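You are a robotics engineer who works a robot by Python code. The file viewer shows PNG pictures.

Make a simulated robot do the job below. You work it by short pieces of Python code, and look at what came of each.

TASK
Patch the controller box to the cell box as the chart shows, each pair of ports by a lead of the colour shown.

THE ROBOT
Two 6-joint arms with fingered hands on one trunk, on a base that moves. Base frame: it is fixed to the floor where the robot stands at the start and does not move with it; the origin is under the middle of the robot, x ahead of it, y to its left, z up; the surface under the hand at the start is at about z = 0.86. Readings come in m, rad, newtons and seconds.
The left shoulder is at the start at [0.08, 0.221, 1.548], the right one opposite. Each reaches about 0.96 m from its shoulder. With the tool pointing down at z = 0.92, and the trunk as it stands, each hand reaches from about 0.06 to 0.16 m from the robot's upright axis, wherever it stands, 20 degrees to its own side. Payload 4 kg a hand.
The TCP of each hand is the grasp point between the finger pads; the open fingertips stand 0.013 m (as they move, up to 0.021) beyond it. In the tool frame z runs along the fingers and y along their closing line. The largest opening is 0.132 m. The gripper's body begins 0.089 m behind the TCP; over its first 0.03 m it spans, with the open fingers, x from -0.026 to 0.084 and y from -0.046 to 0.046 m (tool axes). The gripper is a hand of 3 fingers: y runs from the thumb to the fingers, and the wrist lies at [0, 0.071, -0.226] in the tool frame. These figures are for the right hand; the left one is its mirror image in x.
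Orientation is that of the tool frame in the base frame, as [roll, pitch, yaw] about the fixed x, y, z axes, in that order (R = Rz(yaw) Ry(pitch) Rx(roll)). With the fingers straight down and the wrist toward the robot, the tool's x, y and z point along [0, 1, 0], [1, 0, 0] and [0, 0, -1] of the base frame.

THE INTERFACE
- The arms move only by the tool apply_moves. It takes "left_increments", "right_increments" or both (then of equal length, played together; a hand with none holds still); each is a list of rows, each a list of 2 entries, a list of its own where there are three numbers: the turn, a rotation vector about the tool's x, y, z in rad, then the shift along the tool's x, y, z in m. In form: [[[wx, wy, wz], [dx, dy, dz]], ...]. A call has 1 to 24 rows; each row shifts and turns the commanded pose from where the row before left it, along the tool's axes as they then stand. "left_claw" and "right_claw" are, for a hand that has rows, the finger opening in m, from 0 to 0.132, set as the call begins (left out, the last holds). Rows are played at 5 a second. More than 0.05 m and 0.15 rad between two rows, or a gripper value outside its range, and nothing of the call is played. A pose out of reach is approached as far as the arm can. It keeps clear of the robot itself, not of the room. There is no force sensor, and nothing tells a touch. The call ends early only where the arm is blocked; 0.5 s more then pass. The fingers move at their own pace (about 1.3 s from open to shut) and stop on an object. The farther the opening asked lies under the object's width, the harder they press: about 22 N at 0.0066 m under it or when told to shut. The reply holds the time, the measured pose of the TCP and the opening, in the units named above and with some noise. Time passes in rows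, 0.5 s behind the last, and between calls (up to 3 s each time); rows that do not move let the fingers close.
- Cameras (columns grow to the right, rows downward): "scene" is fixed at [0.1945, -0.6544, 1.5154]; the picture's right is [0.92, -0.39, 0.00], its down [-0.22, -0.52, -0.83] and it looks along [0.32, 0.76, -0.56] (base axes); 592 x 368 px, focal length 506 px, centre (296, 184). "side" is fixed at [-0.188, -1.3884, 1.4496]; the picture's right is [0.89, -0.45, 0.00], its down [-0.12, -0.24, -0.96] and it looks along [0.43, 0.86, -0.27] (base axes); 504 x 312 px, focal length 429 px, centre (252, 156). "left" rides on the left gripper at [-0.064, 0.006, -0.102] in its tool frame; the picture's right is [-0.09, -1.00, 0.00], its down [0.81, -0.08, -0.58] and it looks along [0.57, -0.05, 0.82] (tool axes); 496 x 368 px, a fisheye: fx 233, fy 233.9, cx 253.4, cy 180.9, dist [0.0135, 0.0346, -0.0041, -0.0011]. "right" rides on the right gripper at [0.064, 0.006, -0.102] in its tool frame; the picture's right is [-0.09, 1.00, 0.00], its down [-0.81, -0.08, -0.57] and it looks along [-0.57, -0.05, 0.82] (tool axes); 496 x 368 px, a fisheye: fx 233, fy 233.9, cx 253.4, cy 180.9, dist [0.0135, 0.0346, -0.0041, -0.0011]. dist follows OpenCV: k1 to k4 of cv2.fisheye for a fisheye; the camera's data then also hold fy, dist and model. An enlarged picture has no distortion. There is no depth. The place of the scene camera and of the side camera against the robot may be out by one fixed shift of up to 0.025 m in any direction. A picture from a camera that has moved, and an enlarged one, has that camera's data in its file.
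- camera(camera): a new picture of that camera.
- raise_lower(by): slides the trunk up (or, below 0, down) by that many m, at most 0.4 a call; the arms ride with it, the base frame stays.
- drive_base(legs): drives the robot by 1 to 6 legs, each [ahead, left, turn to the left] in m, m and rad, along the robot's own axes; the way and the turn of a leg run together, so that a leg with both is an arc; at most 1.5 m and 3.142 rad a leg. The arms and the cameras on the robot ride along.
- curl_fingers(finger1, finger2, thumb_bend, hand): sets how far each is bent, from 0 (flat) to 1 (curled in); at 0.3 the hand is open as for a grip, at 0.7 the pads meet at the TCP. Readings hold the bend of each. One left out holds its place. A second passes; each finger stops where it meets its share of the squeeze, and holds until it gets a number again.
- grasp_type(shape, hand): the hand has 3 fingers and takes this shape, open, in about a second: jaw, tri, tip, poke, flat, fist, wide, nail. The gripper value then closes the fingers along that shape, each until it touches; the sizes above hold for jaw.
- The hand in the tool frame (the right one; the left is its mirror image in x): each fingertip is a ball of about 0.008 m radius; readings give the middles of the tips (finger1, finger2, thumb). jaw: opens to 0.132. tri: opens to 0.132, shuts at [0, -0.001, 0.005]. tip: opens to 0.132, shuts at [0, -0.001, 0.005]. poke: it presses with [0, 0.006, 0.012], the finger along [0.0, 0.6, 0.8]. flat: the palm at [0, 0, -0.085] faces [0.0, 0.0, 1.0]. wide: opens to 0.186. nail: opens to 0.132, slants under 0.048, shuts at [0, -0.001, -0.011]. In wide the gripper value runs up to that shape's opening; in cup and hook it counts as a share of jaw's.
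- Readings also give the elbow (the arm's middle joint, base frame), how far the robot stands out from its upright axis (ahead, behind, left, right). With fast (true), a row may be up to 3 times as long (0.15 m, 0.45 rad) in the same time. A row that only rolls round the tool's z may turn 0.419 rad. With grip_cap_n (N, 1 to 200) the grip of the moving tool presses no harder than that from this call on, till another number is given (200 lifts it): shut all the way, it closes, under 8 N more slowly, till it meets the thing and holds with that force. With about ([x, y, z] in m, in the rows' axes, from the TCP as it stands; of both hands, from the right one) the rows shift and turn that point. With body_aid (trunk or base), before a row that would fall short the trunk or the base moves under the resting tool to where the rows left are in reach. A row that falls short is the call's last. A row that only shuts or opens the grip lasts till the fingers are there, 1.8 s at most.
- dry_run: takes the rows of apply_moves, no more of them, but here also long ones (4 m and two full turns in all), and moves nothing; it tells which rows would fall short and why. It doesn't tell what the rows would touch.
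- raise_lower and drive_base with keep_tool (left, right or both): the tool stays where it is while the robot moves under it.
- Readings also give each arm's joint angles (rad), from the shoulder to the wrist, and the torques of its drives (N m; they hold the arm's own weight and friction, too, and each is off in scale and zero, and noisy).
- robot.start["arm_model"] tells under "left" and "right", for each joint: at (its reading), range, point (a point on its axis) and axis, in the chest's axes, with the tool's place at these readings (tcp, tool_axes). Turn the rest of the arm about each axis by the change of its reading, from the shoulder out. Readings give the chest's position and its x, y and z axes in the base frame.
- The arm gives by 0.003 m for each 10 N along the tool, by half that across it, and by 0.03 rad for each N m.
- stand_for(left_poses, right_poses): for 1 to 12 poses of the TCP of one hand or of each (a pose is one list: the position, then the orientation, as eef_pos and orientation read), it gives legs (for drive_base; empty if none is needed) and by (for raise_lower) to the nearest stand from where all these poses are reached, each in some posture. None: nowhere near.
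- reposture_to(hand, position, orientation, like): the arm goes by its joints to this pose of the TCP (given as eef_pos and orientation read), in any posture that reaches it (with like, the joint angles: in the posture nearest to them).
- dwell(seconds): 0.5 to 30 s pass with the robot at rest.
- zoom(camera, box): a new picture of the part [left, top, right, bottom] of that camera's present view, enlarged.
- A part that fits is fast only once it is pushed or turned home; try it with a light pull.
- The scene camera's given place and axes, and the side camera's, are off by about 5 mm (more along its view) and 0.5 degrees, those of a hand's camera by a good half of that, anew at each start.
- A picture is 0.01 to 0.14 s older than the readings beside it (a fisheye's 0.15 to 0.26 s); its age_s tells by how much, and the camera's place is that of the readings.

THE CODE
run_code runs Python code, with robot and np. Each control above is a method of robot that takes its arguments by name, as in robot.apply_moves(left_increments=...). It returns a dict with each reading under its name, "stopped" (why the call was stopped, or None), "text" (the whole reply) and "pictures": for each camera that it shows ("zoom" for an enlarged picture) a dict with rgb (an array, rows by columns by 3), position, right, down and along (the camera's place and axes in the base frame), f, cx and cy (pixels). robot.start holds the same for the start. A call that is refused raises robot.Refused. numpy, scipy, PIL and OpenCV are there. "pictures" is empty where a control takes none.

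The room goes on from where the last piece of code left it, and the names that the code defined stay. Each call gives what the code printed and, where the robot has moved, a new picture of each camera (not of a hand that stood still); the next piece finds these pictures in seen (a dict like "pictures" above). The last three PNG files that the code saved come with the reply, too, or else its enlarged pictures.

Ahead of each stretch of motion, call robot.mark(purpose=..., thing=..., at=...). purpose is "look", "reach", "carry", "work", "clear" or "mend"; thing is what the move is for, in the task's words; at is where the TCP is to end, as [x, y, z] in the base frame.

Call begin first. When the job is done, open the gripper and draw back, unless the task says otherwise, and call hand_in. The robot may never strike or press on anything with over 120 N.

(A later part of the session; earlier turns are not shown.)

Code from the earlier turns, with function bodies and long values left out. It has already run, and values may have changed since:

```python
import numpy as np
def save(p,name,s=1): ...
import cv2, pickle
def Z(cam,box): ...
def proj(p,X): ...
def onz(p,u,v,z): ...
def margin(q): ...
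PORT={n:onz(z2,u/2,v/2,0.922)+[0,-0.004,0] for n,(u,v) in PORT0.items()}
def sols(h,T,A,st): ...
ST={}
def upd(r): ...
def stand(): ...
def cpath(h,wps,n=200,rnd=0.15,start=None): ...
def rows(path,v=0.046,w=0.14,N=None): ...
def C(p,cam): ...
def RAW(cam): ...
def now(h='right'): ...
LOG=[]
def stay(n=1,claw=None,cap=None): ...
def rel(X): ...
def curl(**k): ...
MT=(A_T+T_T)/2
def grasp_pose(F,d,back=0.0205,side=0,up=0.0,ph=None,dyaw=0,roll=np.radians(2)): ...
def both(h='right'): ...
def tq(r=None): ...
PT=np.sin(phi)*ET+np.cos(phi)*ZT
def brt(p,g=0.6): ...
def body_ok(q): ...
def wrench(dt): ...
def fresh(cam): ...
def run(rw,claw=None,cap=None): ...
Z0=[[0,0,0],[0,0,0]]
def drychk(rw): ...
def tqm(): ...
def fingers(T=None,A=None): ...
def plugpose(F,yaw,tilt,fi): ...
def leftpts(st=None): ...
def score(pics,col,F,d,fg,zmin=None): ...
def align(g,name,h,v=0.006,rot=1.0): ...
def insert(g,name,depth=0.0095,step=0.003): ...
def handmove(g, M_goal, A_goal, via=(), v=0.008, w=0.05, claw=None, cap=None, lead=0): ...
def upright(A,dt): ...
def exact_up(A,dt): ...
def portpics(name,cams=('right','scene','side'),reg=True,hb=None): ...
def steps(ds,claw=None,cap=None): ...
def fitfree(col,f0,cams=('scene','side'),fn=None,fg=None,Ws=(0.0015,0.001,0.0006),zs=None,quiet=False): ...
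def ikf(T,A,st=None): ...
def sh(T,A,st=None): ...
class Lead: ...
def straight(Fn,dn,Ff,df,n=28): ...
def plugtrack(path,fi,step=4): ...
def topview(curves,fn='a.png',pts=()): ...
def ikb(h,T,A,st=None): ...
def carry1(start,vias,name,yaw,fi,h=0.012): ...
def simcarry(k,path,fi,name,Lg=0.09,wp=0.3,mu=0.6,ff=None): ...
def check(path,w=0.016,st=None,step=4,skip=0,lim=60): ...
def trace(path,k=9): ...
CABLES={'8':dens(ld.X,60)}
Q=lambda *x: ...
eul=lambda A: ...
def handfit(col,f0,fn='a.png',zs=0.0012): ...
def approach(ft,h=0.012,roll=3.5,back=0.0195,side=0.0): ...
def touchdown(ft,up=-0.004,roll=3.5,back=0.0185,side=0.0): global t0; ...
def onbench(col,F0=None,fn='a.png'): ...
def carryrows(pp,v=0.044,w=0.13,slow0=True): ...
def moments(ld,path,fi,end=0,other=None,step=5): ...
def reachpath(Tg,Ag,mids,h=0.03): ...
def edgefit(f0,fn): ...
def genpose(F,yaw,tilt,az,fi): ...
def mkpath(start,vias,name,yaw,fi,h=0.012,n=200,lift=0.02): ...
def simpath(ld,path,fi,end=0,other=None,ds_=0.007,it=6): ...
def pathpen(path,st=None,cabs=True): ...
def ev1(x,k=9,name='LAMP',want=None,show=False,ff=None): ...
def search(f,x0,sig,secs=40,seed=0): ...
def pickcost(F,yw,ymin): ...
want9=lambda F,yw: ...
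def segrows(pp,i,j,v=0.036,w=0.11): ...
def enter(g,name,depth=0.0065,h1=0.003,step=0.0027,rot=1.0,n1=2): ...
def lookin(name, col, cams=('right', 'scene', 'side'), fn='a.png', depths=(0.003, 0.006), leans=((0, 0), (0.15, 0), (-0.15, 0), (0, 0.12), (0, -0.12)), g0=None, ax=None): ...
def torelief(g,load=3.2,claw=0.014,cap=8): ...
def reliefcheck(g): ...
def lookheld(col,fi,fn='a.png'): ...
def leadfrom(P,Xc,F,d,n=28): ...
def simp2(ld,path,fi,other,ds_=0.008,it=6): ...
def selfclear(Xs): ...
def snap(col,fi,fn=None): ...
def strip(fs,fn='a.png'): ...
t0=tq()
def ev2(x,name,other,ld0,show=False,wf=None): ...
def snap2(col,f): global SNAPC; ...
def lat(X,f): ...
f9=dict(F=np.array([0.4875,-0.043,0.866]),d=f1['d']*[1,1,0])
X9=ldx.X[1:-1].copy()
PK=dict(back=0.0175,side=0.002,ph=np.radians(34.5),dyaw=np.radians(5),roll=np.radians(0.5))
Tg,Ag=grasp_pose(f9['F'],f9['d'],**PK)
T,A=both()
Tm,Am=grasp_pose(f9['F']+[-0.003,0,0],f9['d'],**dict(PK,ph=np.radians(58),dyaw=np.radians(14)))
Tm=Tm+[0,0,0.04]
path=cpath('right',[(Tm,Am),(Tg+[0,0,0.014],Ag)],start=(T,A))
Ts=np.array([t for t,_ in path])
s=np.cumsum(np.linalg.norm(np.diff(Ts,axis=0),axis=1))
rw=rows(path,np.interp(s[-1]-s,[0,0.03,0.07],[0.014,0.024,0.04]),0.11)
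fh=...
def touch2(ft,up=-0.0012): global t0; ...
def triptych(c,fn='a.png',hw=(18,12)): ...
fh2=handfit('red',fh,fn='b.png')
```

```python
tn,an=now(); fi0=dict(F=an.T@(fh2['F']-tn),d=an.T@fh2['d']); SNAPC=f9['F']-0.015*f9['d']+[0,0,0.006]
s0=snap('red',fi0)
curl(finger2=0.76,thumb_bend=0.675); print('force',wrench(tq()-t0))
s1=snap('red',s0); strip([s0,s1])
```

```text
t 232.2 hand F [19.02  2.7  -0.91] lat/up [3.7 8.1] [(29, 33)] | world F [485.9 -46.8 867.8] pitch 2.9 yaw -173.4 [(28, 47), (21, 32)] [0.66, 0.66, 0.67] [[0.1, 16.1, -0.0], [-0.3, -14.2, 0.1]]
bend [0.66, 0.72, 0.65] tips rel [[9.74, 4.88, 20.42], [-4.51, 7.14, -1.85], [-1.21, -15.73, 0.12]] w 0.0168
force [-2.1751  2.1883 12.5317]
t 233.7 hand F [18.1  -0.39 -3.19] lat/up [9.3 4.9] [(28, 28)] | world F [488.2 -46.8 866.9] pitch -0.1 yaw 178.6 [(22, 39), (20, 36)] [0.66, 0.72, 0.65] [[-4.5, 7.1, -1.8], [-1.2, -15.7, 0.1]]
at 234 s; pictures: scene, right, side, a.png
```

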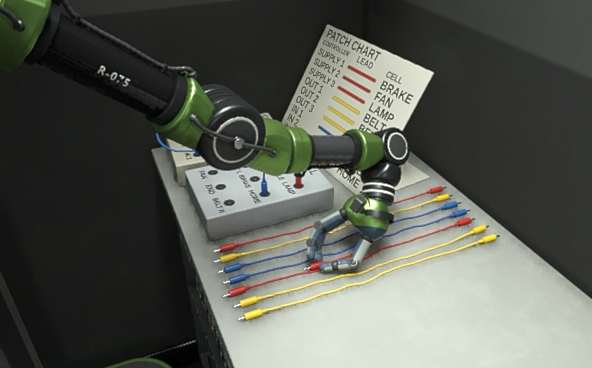

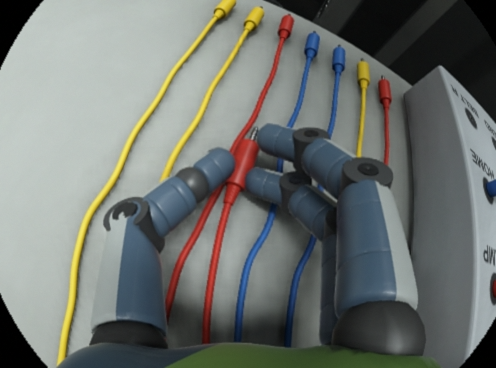

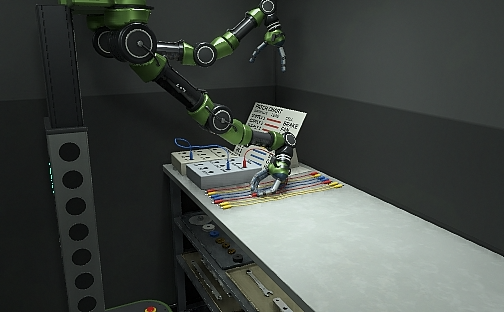

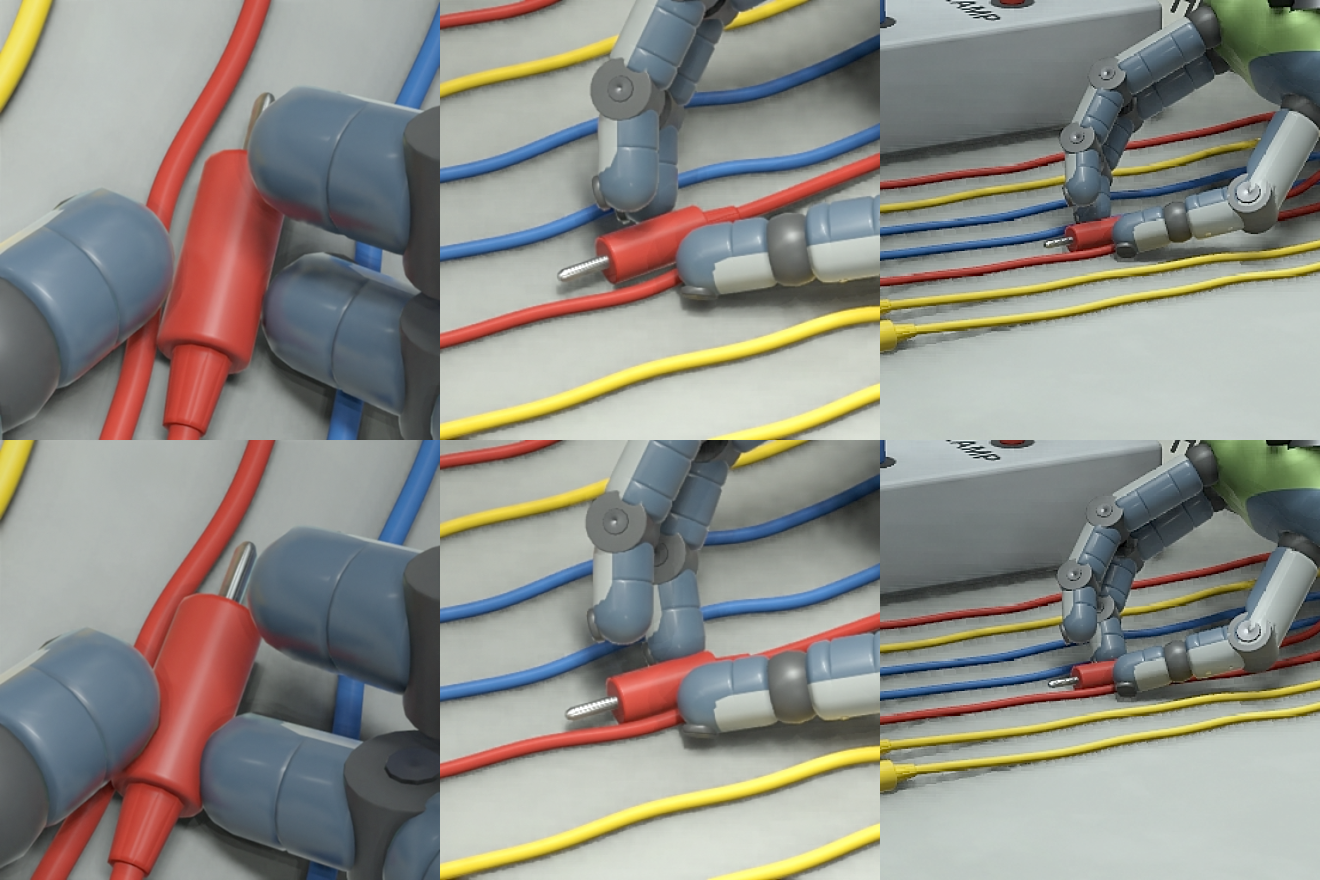

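```python
robot.mark(purpose='carry',thing='second plug of the red lead to SUPPLY 3',at=[0.53,0.33,0.97])
steps([(0,0,2.5),(-0.3,0,3),(-0.5,0,4.5),(-0.5,0,4)])
s2=snap('red',s1); strip([s1,s2])
```

```text
t 235.3 hand F [22.19  1.14 -0.52] lat/up [13.1  3.2] [(2, 7)] | world F [483.9 -49.9 878.3] pitch 4.5 yaw -171.9 [(8, 16), (14, 25)] [0.66, 0.78, 0.66] [[-10.6, -3.9, -3.4], [-0.1, -16.4, -0.8]]
at 235 s; pictures: scene, right, side, a.png
```

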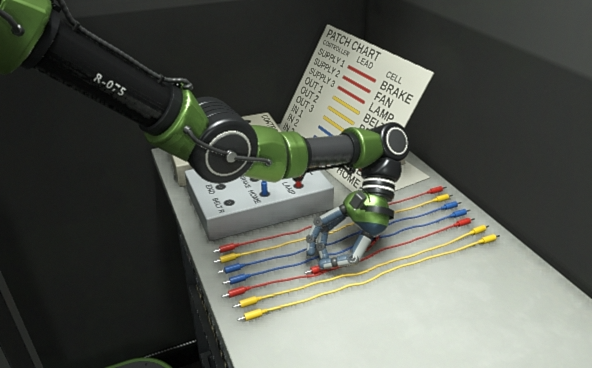

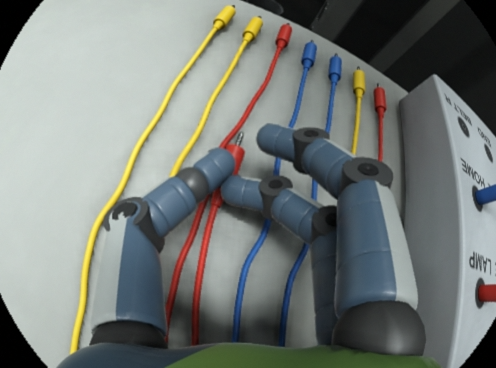

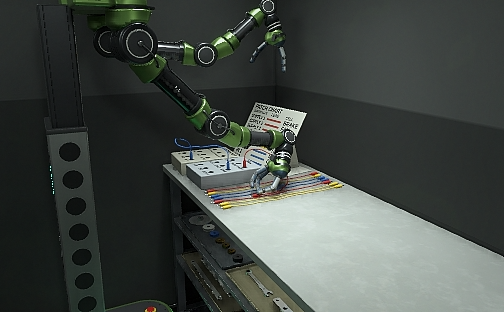

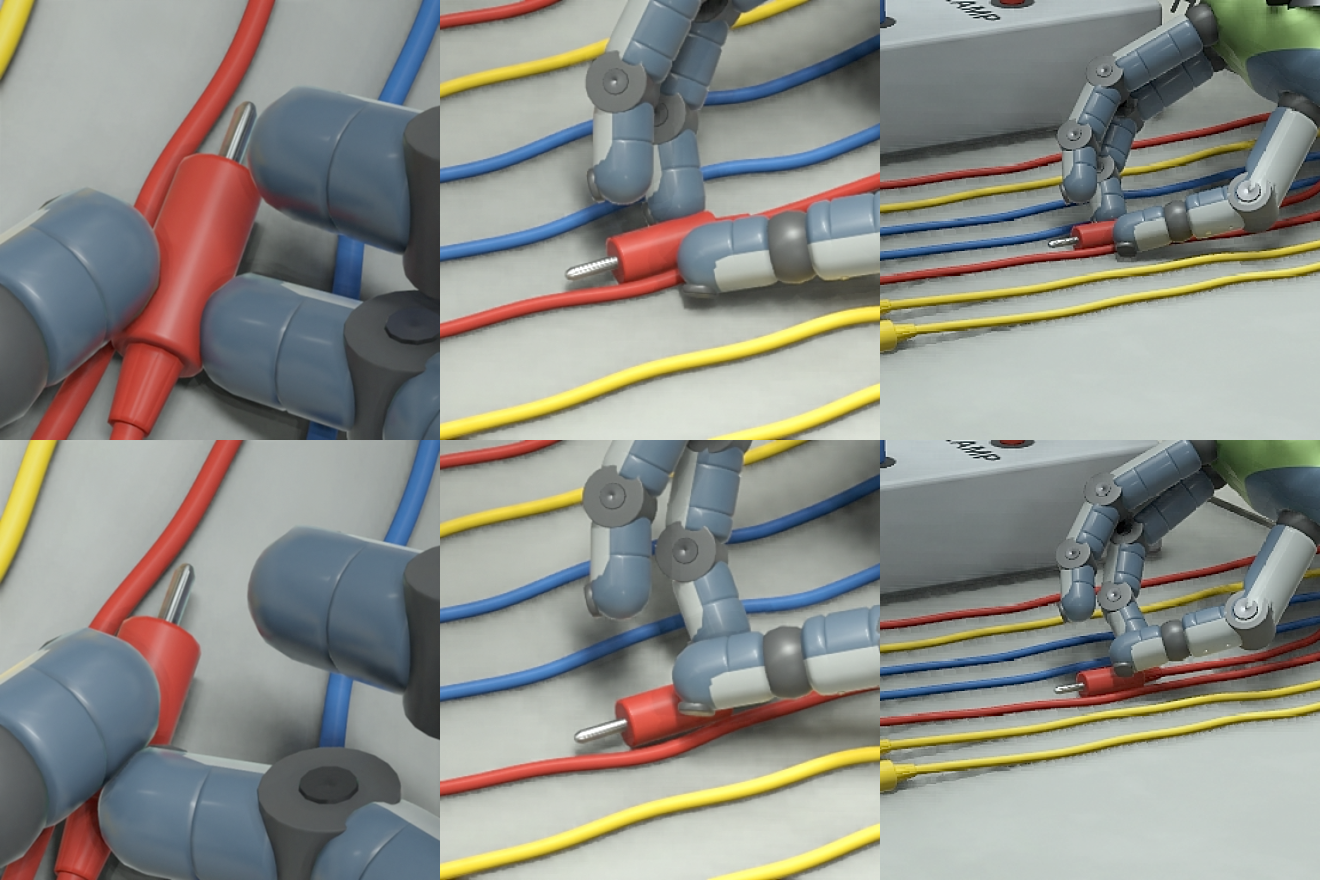

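```python
T,A=both()
Tm,Am=grasp_pose(f9['F'],f9['d'],**dict(PK,ph=np.radians(70),dyaw=np.radians(10))); Tm=Tm+[0,0,0.07]
path=cpath('right',[(Tm,Am)],start=(T,A)); print(check(path,0.014)); print(check(path[-2:],0.13))
rw=rows(path,0.03,0.12); print(len(rw),drychk(rw))
```

```text
margin (0.03, 52, 5) body 0.23 dq 0.07 rows 6 qend [-0.16  0.27  1.71  2.51  1.89  0.75] {'table': (11, 'T0', 0), 'face': (59, 'wrist', 0), 'cab9': (54, 'wrist', 0)}
margin (0.11, 0, 5) body 0.23 dq 0.00 rows 1 qend [-0.16  0.27  1.71  2.51  1.89  0.75] {'table': (54, 'T0', 0)}
7 True
at 235 s; pictures: scene, side
```

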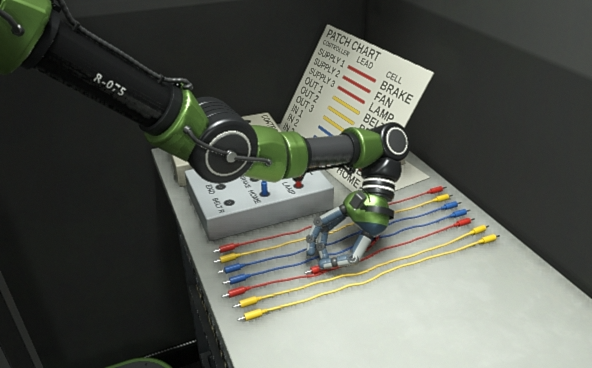

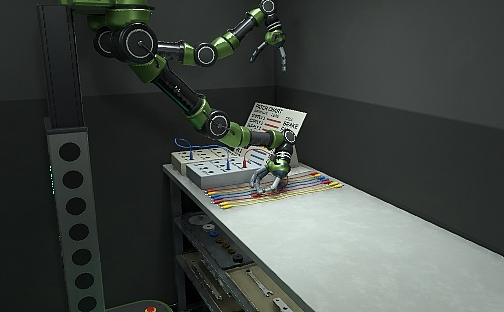

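```python
Tm,Am=grasp_pose(f9['F'],f9['d'],**dict(PK,ph=np.radians(60),dyaw=np.radians(35))); Tm=Tm+[0,0,0.06]
path=cpath('right',[(Tm,Am)],start=(T,A)); print(check(path,0.014)); print(check(path[-2:],0.132,lim=200))
rw=rows(path,0.03,0.12)
if drychk(rw):
    robot.mark(purpose='mend',thing='slipped plug of the red lead',at=Tm.round(3).tolist())
    run(rw,claw=0.02)
    r=upd(robot.grasp_type(shape='nail',hand='right')); LOG.append(r); print(r['right_bend'],(np.array(r['right_fingertips'])*1e3).round(1).tolist())
    r=stay(1,claw=0.016); print(r['right_bend'],(np.array(r['right_fingertips'])*1e3).round(1).tolist(),r['right_gripper_width'])
    T,A=both(); triptych(T+[0,0,0.015],hw=(24,15))
    ph=fresh('right'); zh=Z('right',[185,105,335,235]); save(cv2.resize(brt(zh,0.6)['rgb'],None,fx=2,fy=2,interpolation=cv2.INTER_CUBIC),'b.png')
```

```text
margin (0.07, 24, 5) body 0.23 dq 0.07 rows 7 qend [-0.22  0.28  1.63  2.51  1.77  0.39] {'table': (11, 'T0', 0), 'face': (59, 'wrist', 0), 'cab9': (54, 'wrist', 0)}
margin (0.24, 1, 5) body 0.23 dq 0.00 rows 1 qend [-0.22  0.28  1.63  2.51  1.77  0.39] {'cell': (87, 'A1', 0), 'chart': (197, 'ball', 0), 'table': (40, 'T0', 0), 'face': (182, 'ball', 0), 'cab8': (84, 'fore', 1), 'cab9': (74, 'T0', 0)}
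[0.31, 0.31, 0.3] [[11.9, 72.4, 6.0], [-12.4, 72.6, 5.3], [0.0, -73.4, 5.0]]
[0.71, 0.71, 0.51] [[11.9, 15.3, -11.9], [-11.2, 15.8, -10.8], [0.1, -17.1, -11.9]] 0.016
at 241 s; pictures: scene, right, side, a.png, b.png
```

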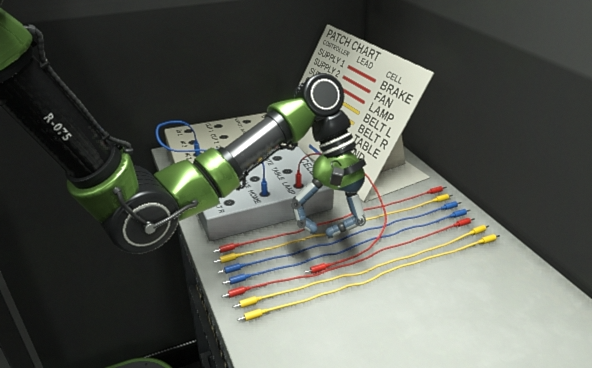

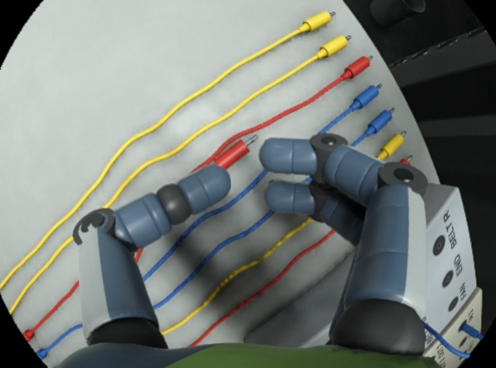

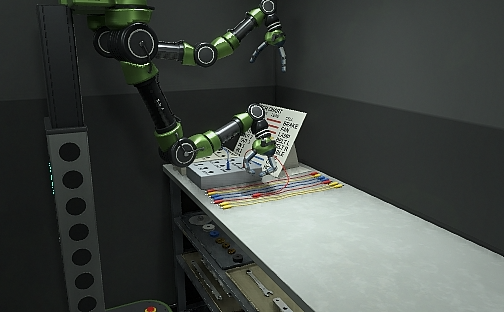

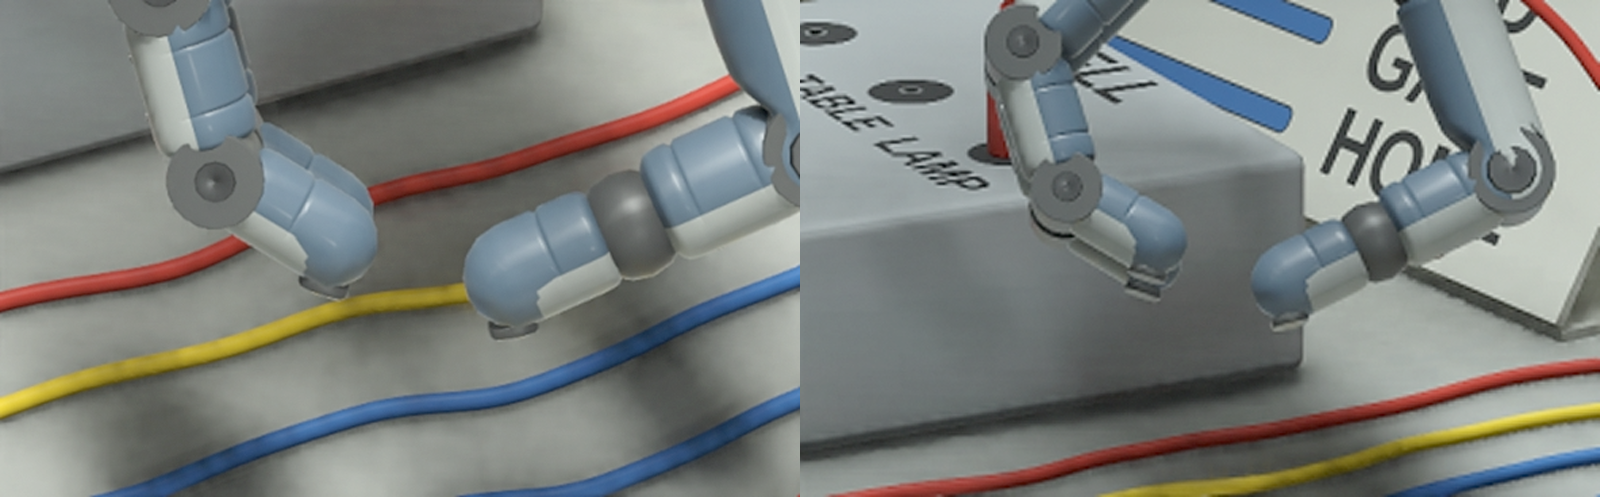

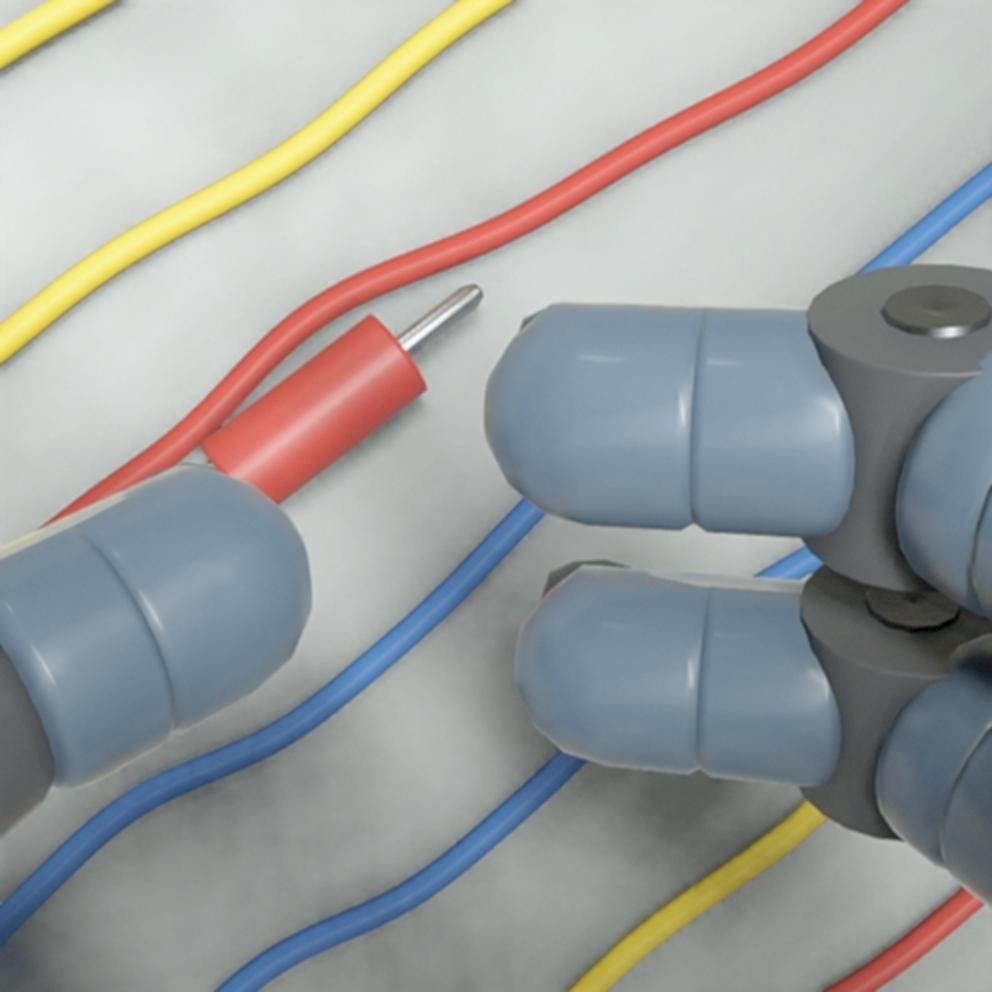

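```python
fin=dict(F=MT+0.019*PT,d=PT)
def yawscan(F,tilt,az,st=None):
    st=stand() if st is None else st; o={1:'',-1:''}
    for yw in range(-100,261,10):
        T,A=genpose(F,yw,tilt,az,fin); ss=sols('right',T,A,st)
        for b in (1,-1):
            m=[min(margin(q),body_ok(q)+0.03) for q in ss if q[5]*b>0]; m=max(m) if m else -9
            o[b]+='#' if m>0.1 else('+' if m>0.02 else '.')
    return o
print(' '*44+''.join('%-5d'%y for y in range(-100,261,50)))
for zc in (1.42,1.50):
  st=stand()[:3]+(zc,)
  for nm,F,tilt,az in (('near',(0.345,-0.05,0.866),90,0),('near up',(0.35,-0.05,0.90),60,0),('here',(0.48,-0.045,0.90),70,0),('mid',(0.48,0.03,0.98),40,0),('mid v',(0.49,0.15,1.0),0,0),('S3',PORT['SUPPLY 3']+[0,0,0.03],0,0),('S1',PORT['SUPPLY 1']+[0,0,0.03],0,0),('IN2',PORT['IN 2']+[0,0,0.03],0,0),('END',PORT['END']+[0,0,0.03],0,0),('BELT R',PORT['BELT R']+[0,0,0.03],0,0),('2nd -60',(0.72,-0.15,0.866),90,120),('2nd -90',(0.55,-0.1,0.866),90,90),('2nd -90b',(0.5,0.0,0.866),90,90),('far',(0.85,-0.05,0.866),90,180)):
    o=yawscan(F,tilt,az,st); print('%.2f %-9s tilt %2d az %3d flipped     '%(zc,nm,tilt,az).ljust(5),o[1].rjust(37)); print(' '*31+'normal      ',o[-1])
```

```text
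-100 -50  0    50   100  150  200  250  
Traceback (most recent call last):
  File "code202", line 14, in <module>
    o=yawscan(F,tilt,az,st); print('%.2f %-9s tilt %2d az %3d flipped     '%(zc,nm,tilt,az).ljust(5),o[1].rjust(37)); print(' '*31+'normal      ',o[-1])
                                                                            ^^^^^^^^^^^^^^^^^^^^^
AttributeError: 'tuple' object has no attribute 'ljust'
at 241 s; pictures: none, as the robot has not moved
```

```python
print(' '*32+''.join('%-5d'%y for y in range(-100,261,50)))
for zc in (1.42,1.50):
  st=stand()[:3]+(zc,)
  for nm,F,tilt,az in (('near',(0.345,-0.05,0.866),90,0),('near up',(0.35,-0.05,0.90),60,0),('here',(0.48,-0.045,0.90),70,0),('mid',(0.48,0.03,0.98),40,0),('mid v',(0.49,0.15,1.0),0,0),('S3',PORT['SUPPLY 3']+[0,0,0.03],0,0),('S1',PORT['SUPPLY 1']+[0,0,0.03],0,0),('IN2',PORT['IN 2']+[0,0,0.03],0,0),('END',PORT['END']+[0,0,0.03],0,0),('BELT R',PORT['BELT R']+[0,0,0.03],0,0),('2nd -60',(0.72,-0.15,0.866),90,120),('2nd -90',(0.55,-0.1,0.866),90,90),('2nd -90b',(0.5,0.0,0.866),90,90),('far',(0.85,-0.05,0.866),90,180)):
    o=yawscan(F,tilt,az,st); print(('%.2f %-9s t%2d az%3d flip'%(zc,nm,tilt,az)).ljust(32)+o[1]); print(' '*24+'norm    '+o[-1])
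```

```text
-100 -50  0    50   100  150  200  250  
1.42 near      t90 az  0 flip   ...................+.................
                        norm    .....................................
1.42 near up   t60 az  0 flip   .....................................
                        norm    .....................................
1.42 here      t70 az  0 flip   .................+#+.................
                        norm    .............+++#+...................
1.42 mid       t40 az  0 flip   .................###++...............
                        norm    .............+++##+..................
1.42 mid v     t 0 az  0 flip   ..........#####...+######+...........
                        norm    ..........########+..####+...........
1.42 S3        t 0 az  0 flip   .........+#######...########.........
                        norm    .........+##########..######.........
1.42 S1        t 0 az  0 flip   ..........#######+...####............
                        norm    ..........##########+.###............
1.42 IN2       t 0 az  0 flip   ...........+######...+#########+.....
                        norm    ...........+#########+.+#######+.....
1.42 END       t 0 az  0 flip   ...........###+++..+#######..........
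                        norm    ...........###+++++..+#####..........
1.42 BELT R    t 0 az  0 flip   ..........+#####..+++#####...........
                        norm    ..........+#####+++.+#####...........
1.42 2nd -60   t90 az120 flip   ..............+###########...........
                        norm    ................+#########...........
1.42 2nd -90   t90 az 90 flip   ..........+##############............
                        norm    ..........+######+.+#####............
1.42 2nd -90b  t90 az 90 flip   ...........##############............
                        norm    ...........#######..+####............
1.42 far       t90 az180 flip   .............................##...+..
                        norm    ...........................#######+..
1.50 near      t90 az  0 flip   .........++#+........................
                        norm    .........++#####+....................
1.50 near up   t60 az  0 flip   ..........+#+....+####+..............
                        norm    ..........+#####+..+##+..............
1.50 here      t70 az  0 flip   .........###+........................
                        norm    .........#######+....................
1.50 mid       t40 az  0 flip   ..........+#+....+######+............
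                        norm    ..........+######+..+###+............
1.50 mid v     t 0 az  0 flip   .........######+..+########..........
                        norm    .........#########..#######..........
1.50 S3        t 0 az  0 flip   .......++########...#######..........
                        norm    .......++##########+.######..........
1.50 S1        t 0 az  0 flip   ...........#######..+###.............
                        norm    ...........#########.+##.............
1.50 IN2       t 0 az  0 flip   ..........+#######+..+########.......
                        norm    ..........+##########.+#######.......
1.50 END       t 0 az  0 flip   ..........###+###..++#######+........
                        norm    ..........###+###++.+#######+........
1.50 BELT R    t 0 az  0 flip   .........+######..+++######+.........
                        norm    .........+#######+.++######+.........
1.50 2nd -60   t90 az120 flip   ..................######.............
                        norm    ..................+##.##.............
1.50 2nd -90   t90 az 90 flip   ..............########+..............
                        norm    ..............#####..++..............
1.50 2nd -90b  t90 az 90 flip   ..............########+..............
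                        norm    ..............#####+.................
1.50 far       t90 az180 flip   .....................................
                        norm    .....................................
at 241 s; pictures: none, as the robot has not moved
```

```python
f1=fitfree('red',dict(F=np.array([0.49,-0.048,0.866]),d=np.array([-1.,0,0])),('scene','side'),fn=None)
f1=fitfree('red',f1,('right',),fn='c.png',fg=fingers(*now()))
p1=C(Z('scene',[285,240,365,290]),'scene'); save(cv2.resize(brt(p1,0.8)['rgb'],None,fx=2,fy=2,interpolation=cv2.INTER_CUBIC),'b.png')
zh=C(Z('right',[185,105,335,235]),'right')
c5=np.array([onz(zh,u/2,v/2,0.8618) for u,v in [(800,67),(700,115),(600,170),(500,228),(400,270),(330,302),(270,356),(220,410),(150,462),(80,505)]])
c4=np.array([onz(zh,u/2,v/2,0.8618) for u,v in [(520,517),(440,600),(350,682),(270,745),(170,785),(80,850)]])
c6=np.array([onz(zh,u/2,v/2,0.8618) for u,v in [(470,10),(380,80),(280,165),(160,228),(50,305)]])
print('c5',lat(c5,f1).round(1).tolist()); print('c4',lat(c4,f1).round(1).tolist()); print('c6',lat(c6,f1).round(1).tolist())
```

```text
('scene', 'side') F [ 0.4866 -0.0542  0.8673] yaw -179.6 dz 0.005 [(35, 56), (31, 39)]
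('right',) F [ 0.4898 -0.0512  0.866 ] yaw -179.8 dz -0.001 [(40, 44)]
c5 [[69.1, 3.3], [53.4, 0.1], [37.5, -2.3], [21.6, -4.3], [7.3, -8.0], [-2.8, -10.2], [-13.4, -9.4], [-23.0, -7.8], [-34.3, -8.0], [-44.8, -9.1]]
c4 [[0.4, 28.4], [-15.4, 30.5], [-31.9, 31.6], [-45.6, 31.5], [-59.2, 27.3], [-73.7, 26.6]]
c6 [[35.2, -29.1], [20.0, -28.8], [2.7, -27.9], [-14.6, -30.6], [-31.7, -31.2]]
at 241 s; pictures: c.png, b.png
```

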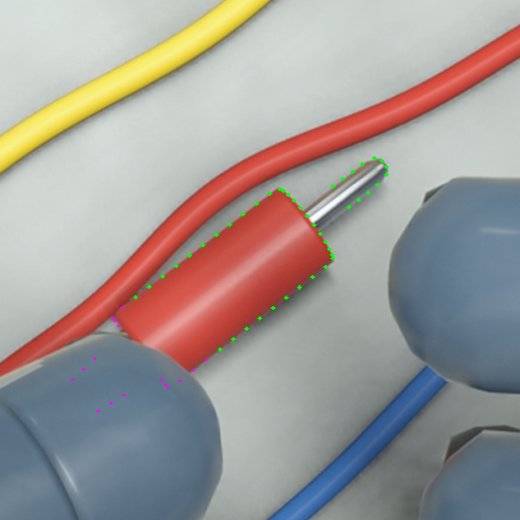

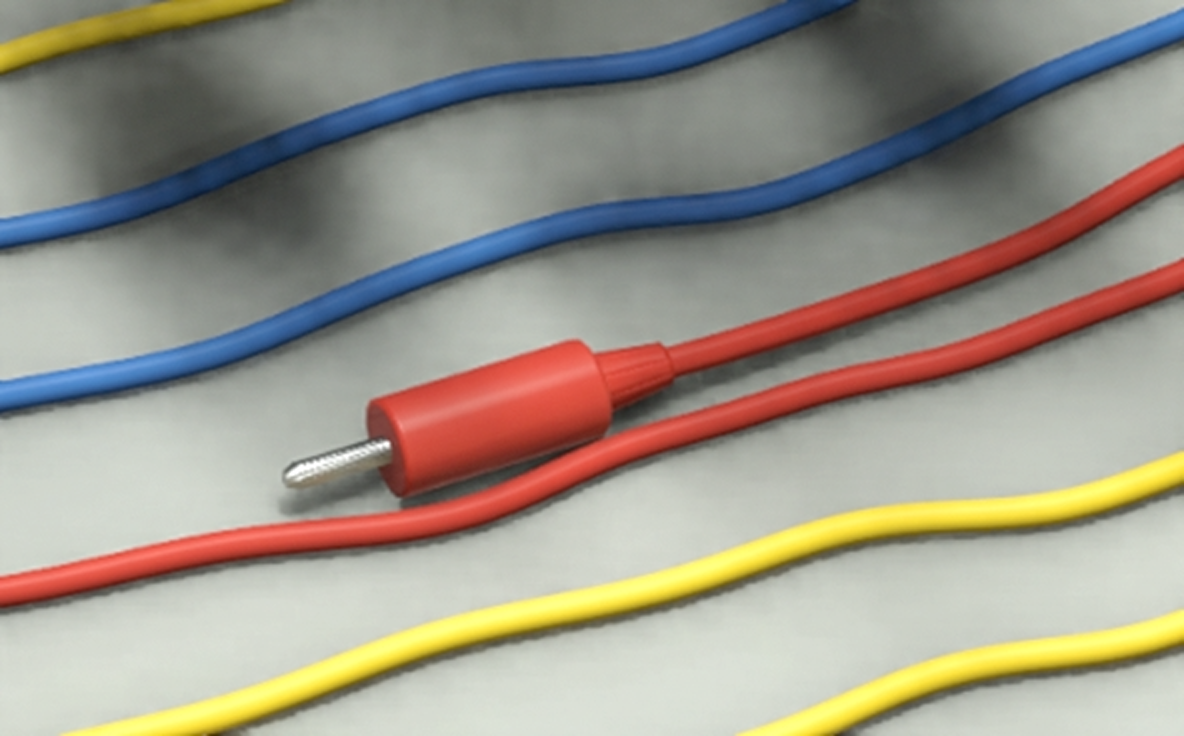

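```python
f9=dict(F=np.array([0.4895,-0.0515,0.866]),d=np.array([-1.,-0.003,0]))
PK=dict(back=0.0175,side=0.0015,ph=np.radians(34.5),dyaw=np.radians(3),roll=np.radians(1.5))
Tg,Ag=grasp_pose(f9['F'],f9['d'],**PK); T,A=both(); print(sh(Tg,Ag))
Tm,Am=grasp_pose(f9['F']+[-0.003,0,0],f9['d'],**dict(PK,ph=np.radians(52),dyaw=np.radians(18))); Tm=Tm+[0,0,0.04]
path=cpath('right',[(Tm,Am),(Tg+[0,0,0.014],Ag)],start=(T,A)); print(check(path,0.014))
rw=[Z0]*3+rows(path,0.02,0.1); print(len(rw))
if drychk(rw):
    robot.mark(purpose='mend',thing='slipped plug of the red lead',at=Tg.round(3).tolist())
    LOG.append(upd(robot.grasp_type(shape='jaw',hand='right')))
    run(rw,claw=0.0125,cap=10); print(ST['right_bend'],rel(ST['right_fingertips']).round(1).tolist(),np.round(ST['right_joint angles'],2))
    fh=handfit('red',f9)
```

```text
[0.4043 2.5472 1.8347 0.9445] m0.05 b0.39
margin (0.05, 152, 5) body 0.24 dq 0.05 rows 7 qend [-0.11  0.74  0.56  2.53  1.92  0.89] {'table': (13, 'T0', 199), 'cab9': (59, 'ball', 199)}
12
[0.66, 0.66, 0.66] [[10.0, 6.2, 20.4], [-0.1, 15.4, -0.0], [-0.2, -16.6, -0.9]] [-0.12  0.7   0.    0.65  2.52  1.95  0.86]
plug [ 0.4889 -0.0529  0.8658] yaw -179.8 [(48, 55)] rel [ 20.42   0.81 -12.84]
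at 248 s; pictures: scene, right, side, a.png
```

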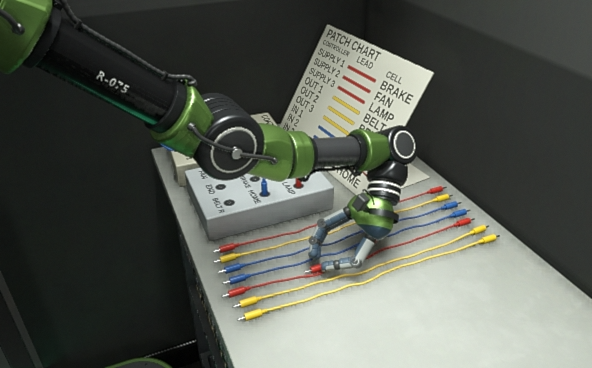

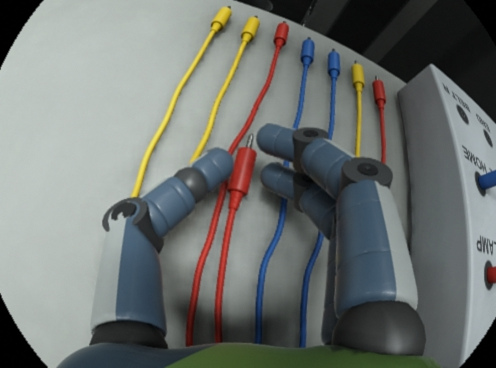

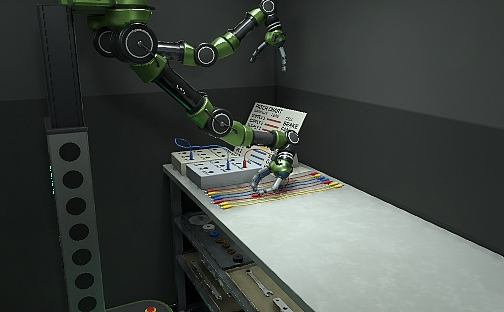

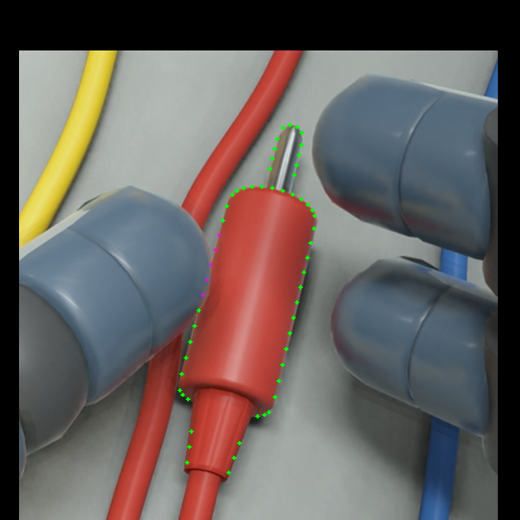

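```python
touch2(fh,up=-0.0003); fh2=handfit('red',fh,fn=None)
tn,an=now(); fi0=dict(F=an.T@(fh2['F']-tn),d=an.T@fh2['d']); SNAPC=f9['F']-0.015*f9['d']+[0,-0.004,0.006]
s0=snap('red',fi0); strip([s0])
```

```text
force [-0.5 -1.9  5.1] z 0.8784 cmd 0.8748 tips [[-0.1, 15.4, -0.0], [-0.2, -16.6, -0.9]]
plug [ 0.4886 -0.0529  0.8659] yaw -179.9 [(31, 37)] rel [18.24  3.03 -1.47]
t 249.0 hand F [17.91  2.96 -1.39] lat/up [3.4 6.5] [(30, 38)] | world F [486.4 -54.7 867.6] pitch 1.1 yaw -178.5 [(30, 49), (19, 32)] [0.66, 0.66, 0.66] [[-0.1, 15.4, -0.0], [-0.2, -16.6, -0.9]]
at 249 s; pictures: scene, right, side, a.png
```

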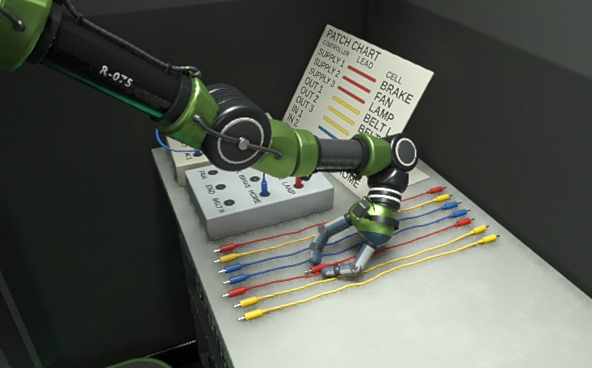

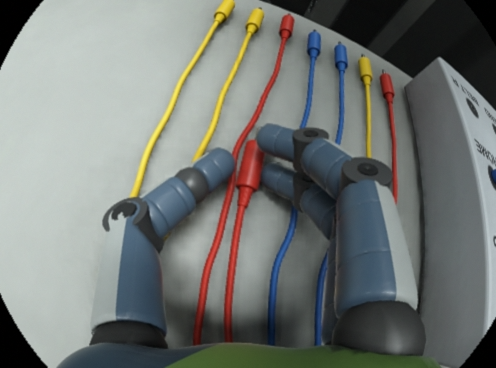

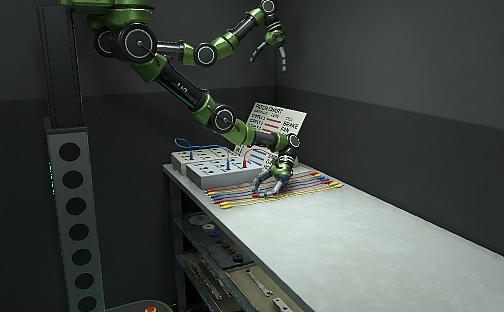

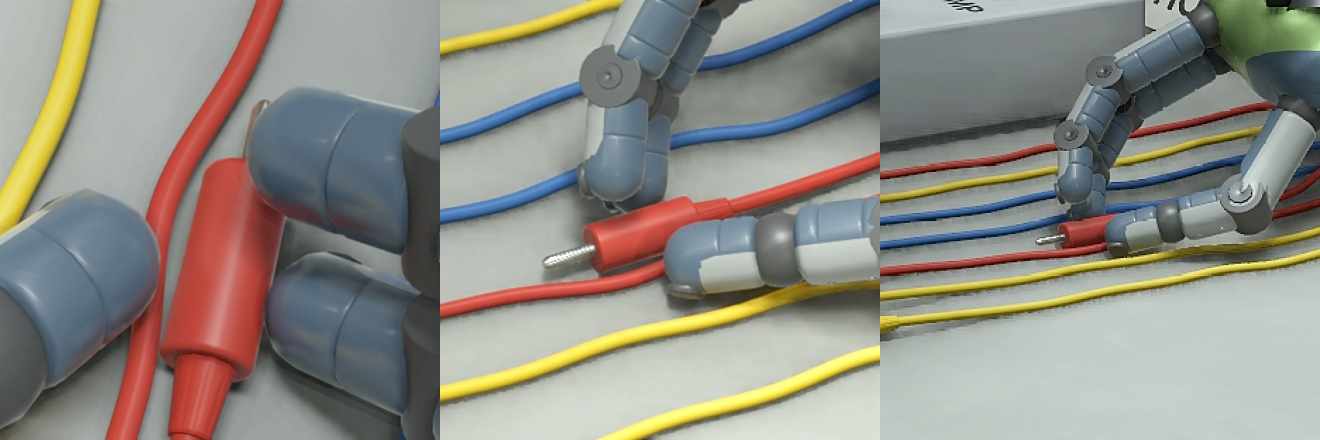

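```python
curl(finger2=0.69,thumb_bend=0.68); print('force',wrench(tq()-t0))
s1=snap('red',s0); strip([s0,s1])
```

```text
bend [0.66, 0.69, 0.66] tips rel [[10.02, 6.15, 20.44], [-0.04, 12.66, -0.96], [-1.08, -14.92, 0.23]] w 0.016
force [-1.449   1.4716  5.5478]
t 250.6 hand F [17.44  0.03 -0.73] lat/up [4.3 2.1] [(23, 31)] | world F [489.2 -49.1 860.9] pitch -23.3 yaw 153.9 [(27, 39), (11, 40)] [0.66, 0.69, 0.66] [[-0.0, 12.7, -1.0], [-1.1, -14.9, 0.2]]
at 251 s; pictures: scene, side, a.png
```

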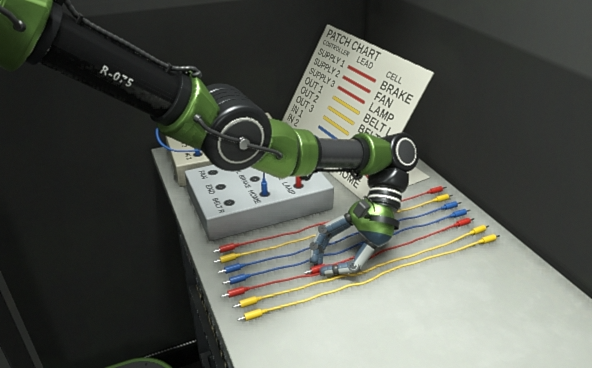

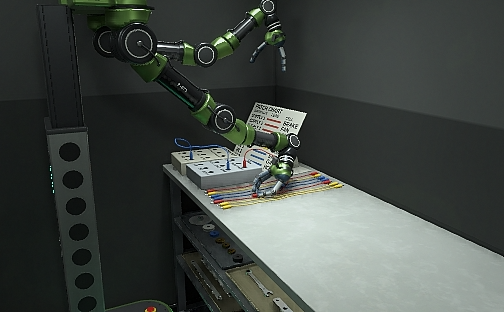

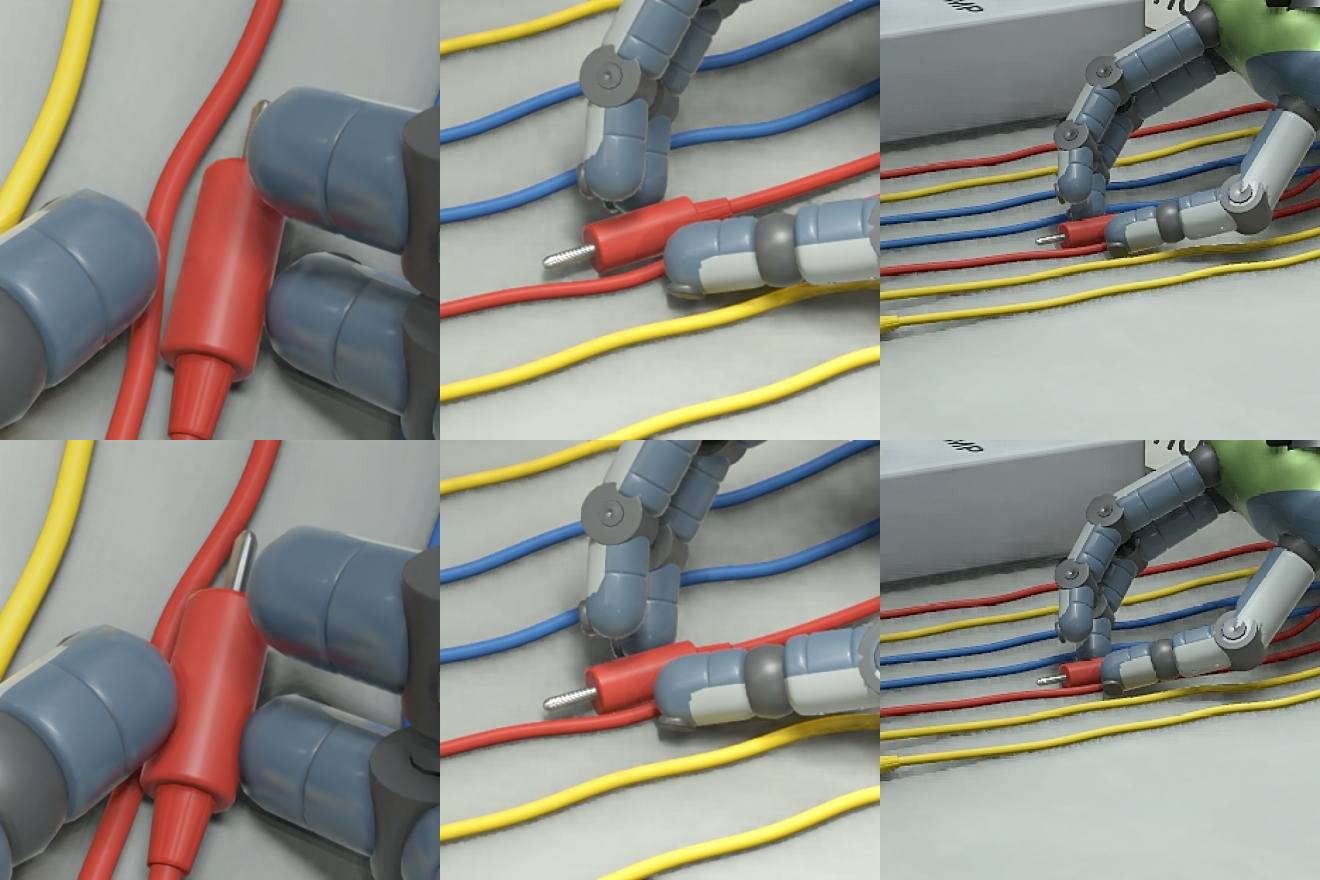

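```python
steps([(0,0,2.5),(0,0,3),(0,-1.5,3)])
s2=snap('red',s1); strip([s1,s2])
```

```text
t 252.3 hand F [17.87  0.44 -2.38] lat/up [9.5 7.2] [(27, 31)] | world F [485.3 -56.2 871.7] pitch -0.4 yaw 172.8 [(24, 43), (28, 38)] [0.66, 0.7, 0.7] [[-0.9, 9.9, -1.9], [1.0, -13.8, -1.4]]
at 252 s; pictures: scene, right, side, a.png
```

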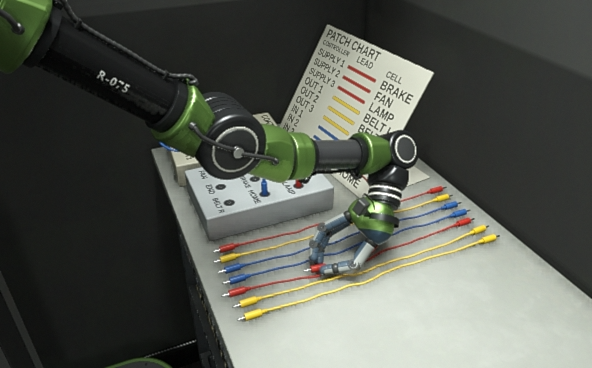

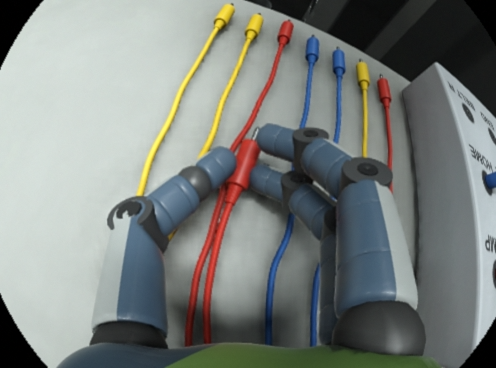

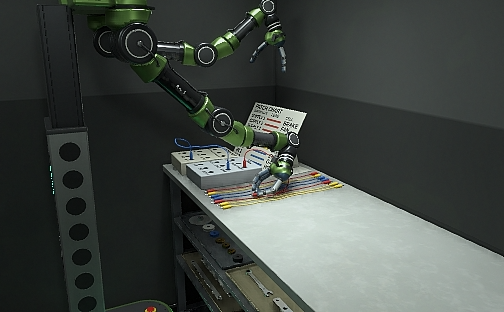

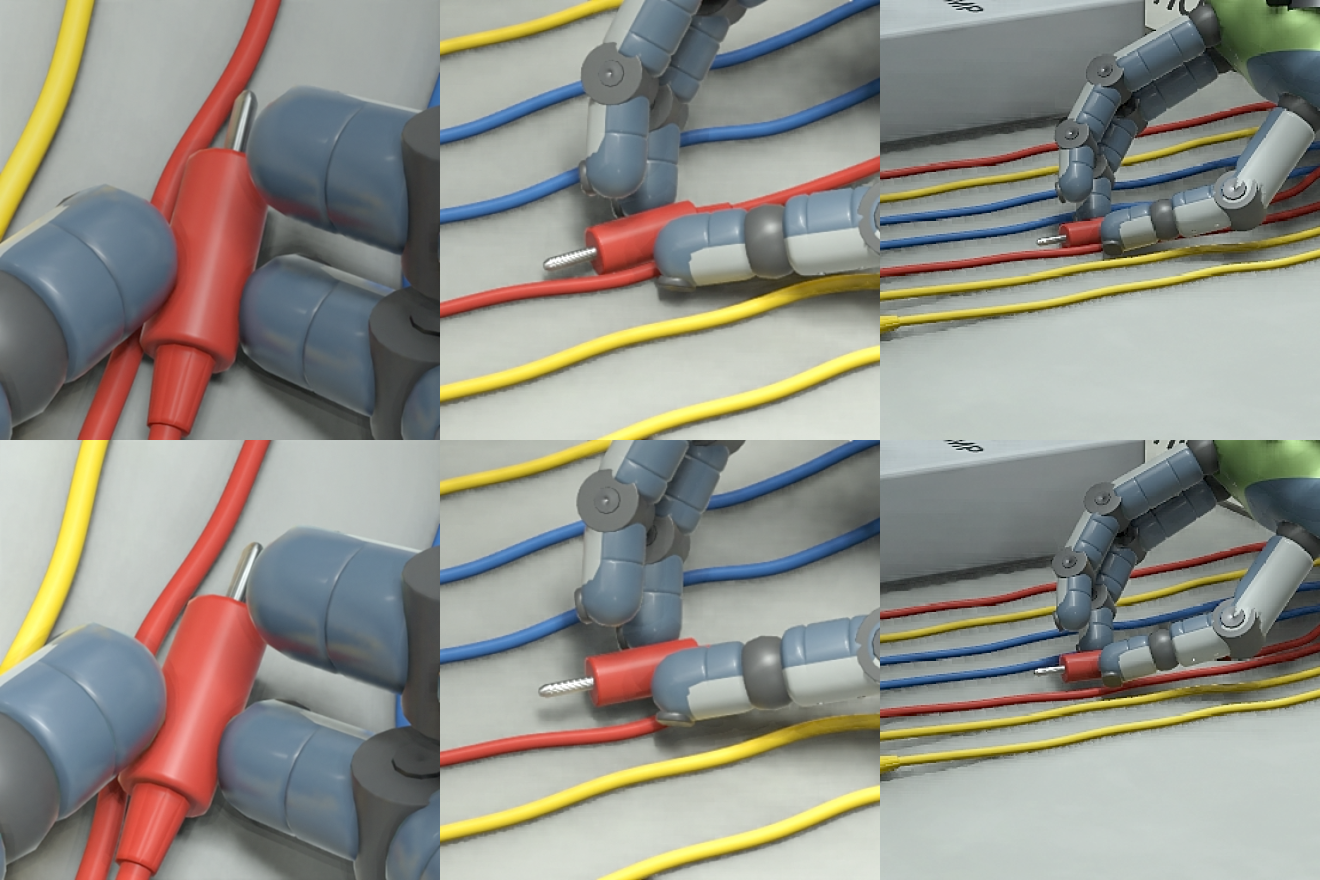

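```python
ph_=s2['pics'][0]; T,A=now(); Fw=T+A@s2['F']; dw=A@s2['d']; print(Fw,dw,ph_['rgb'].shape)
H,W=ph_['rgb'].shape[:2]; k=H/440; u0=W//2-H//2
c5=np.array([onz(ph_,u0+u*k,(v-440)*k,0.8618+Fw[2]-0.8717) for u,v in [(255,455),(235,510),(190,575),(150,635),(112,800),(92,865)]])
print(lat(c5,dict(F=Fw,d=dw*[1,1,0])).round(1).tolist())
zh=C(Z('right',[200,100,300,260]),'right'); save(cv2.resize(brt(zh,0.7)['rgb'],None,fx=2,fy=2,interpolation=cv2.INTER_CUBIC),'b.png')
```

```text
[ 0.4884 -0.0566  0.871 ] [-0.9925  0.116  -0.0396] (496, 496, 3)
[[39.5, -8.7], [27.8, -8.3], [13.1, -11.0], [0.6, -13.1], [-25.7, -9.0], [-35.4, -8.2]]
at 252 s; pictures: b.png
```

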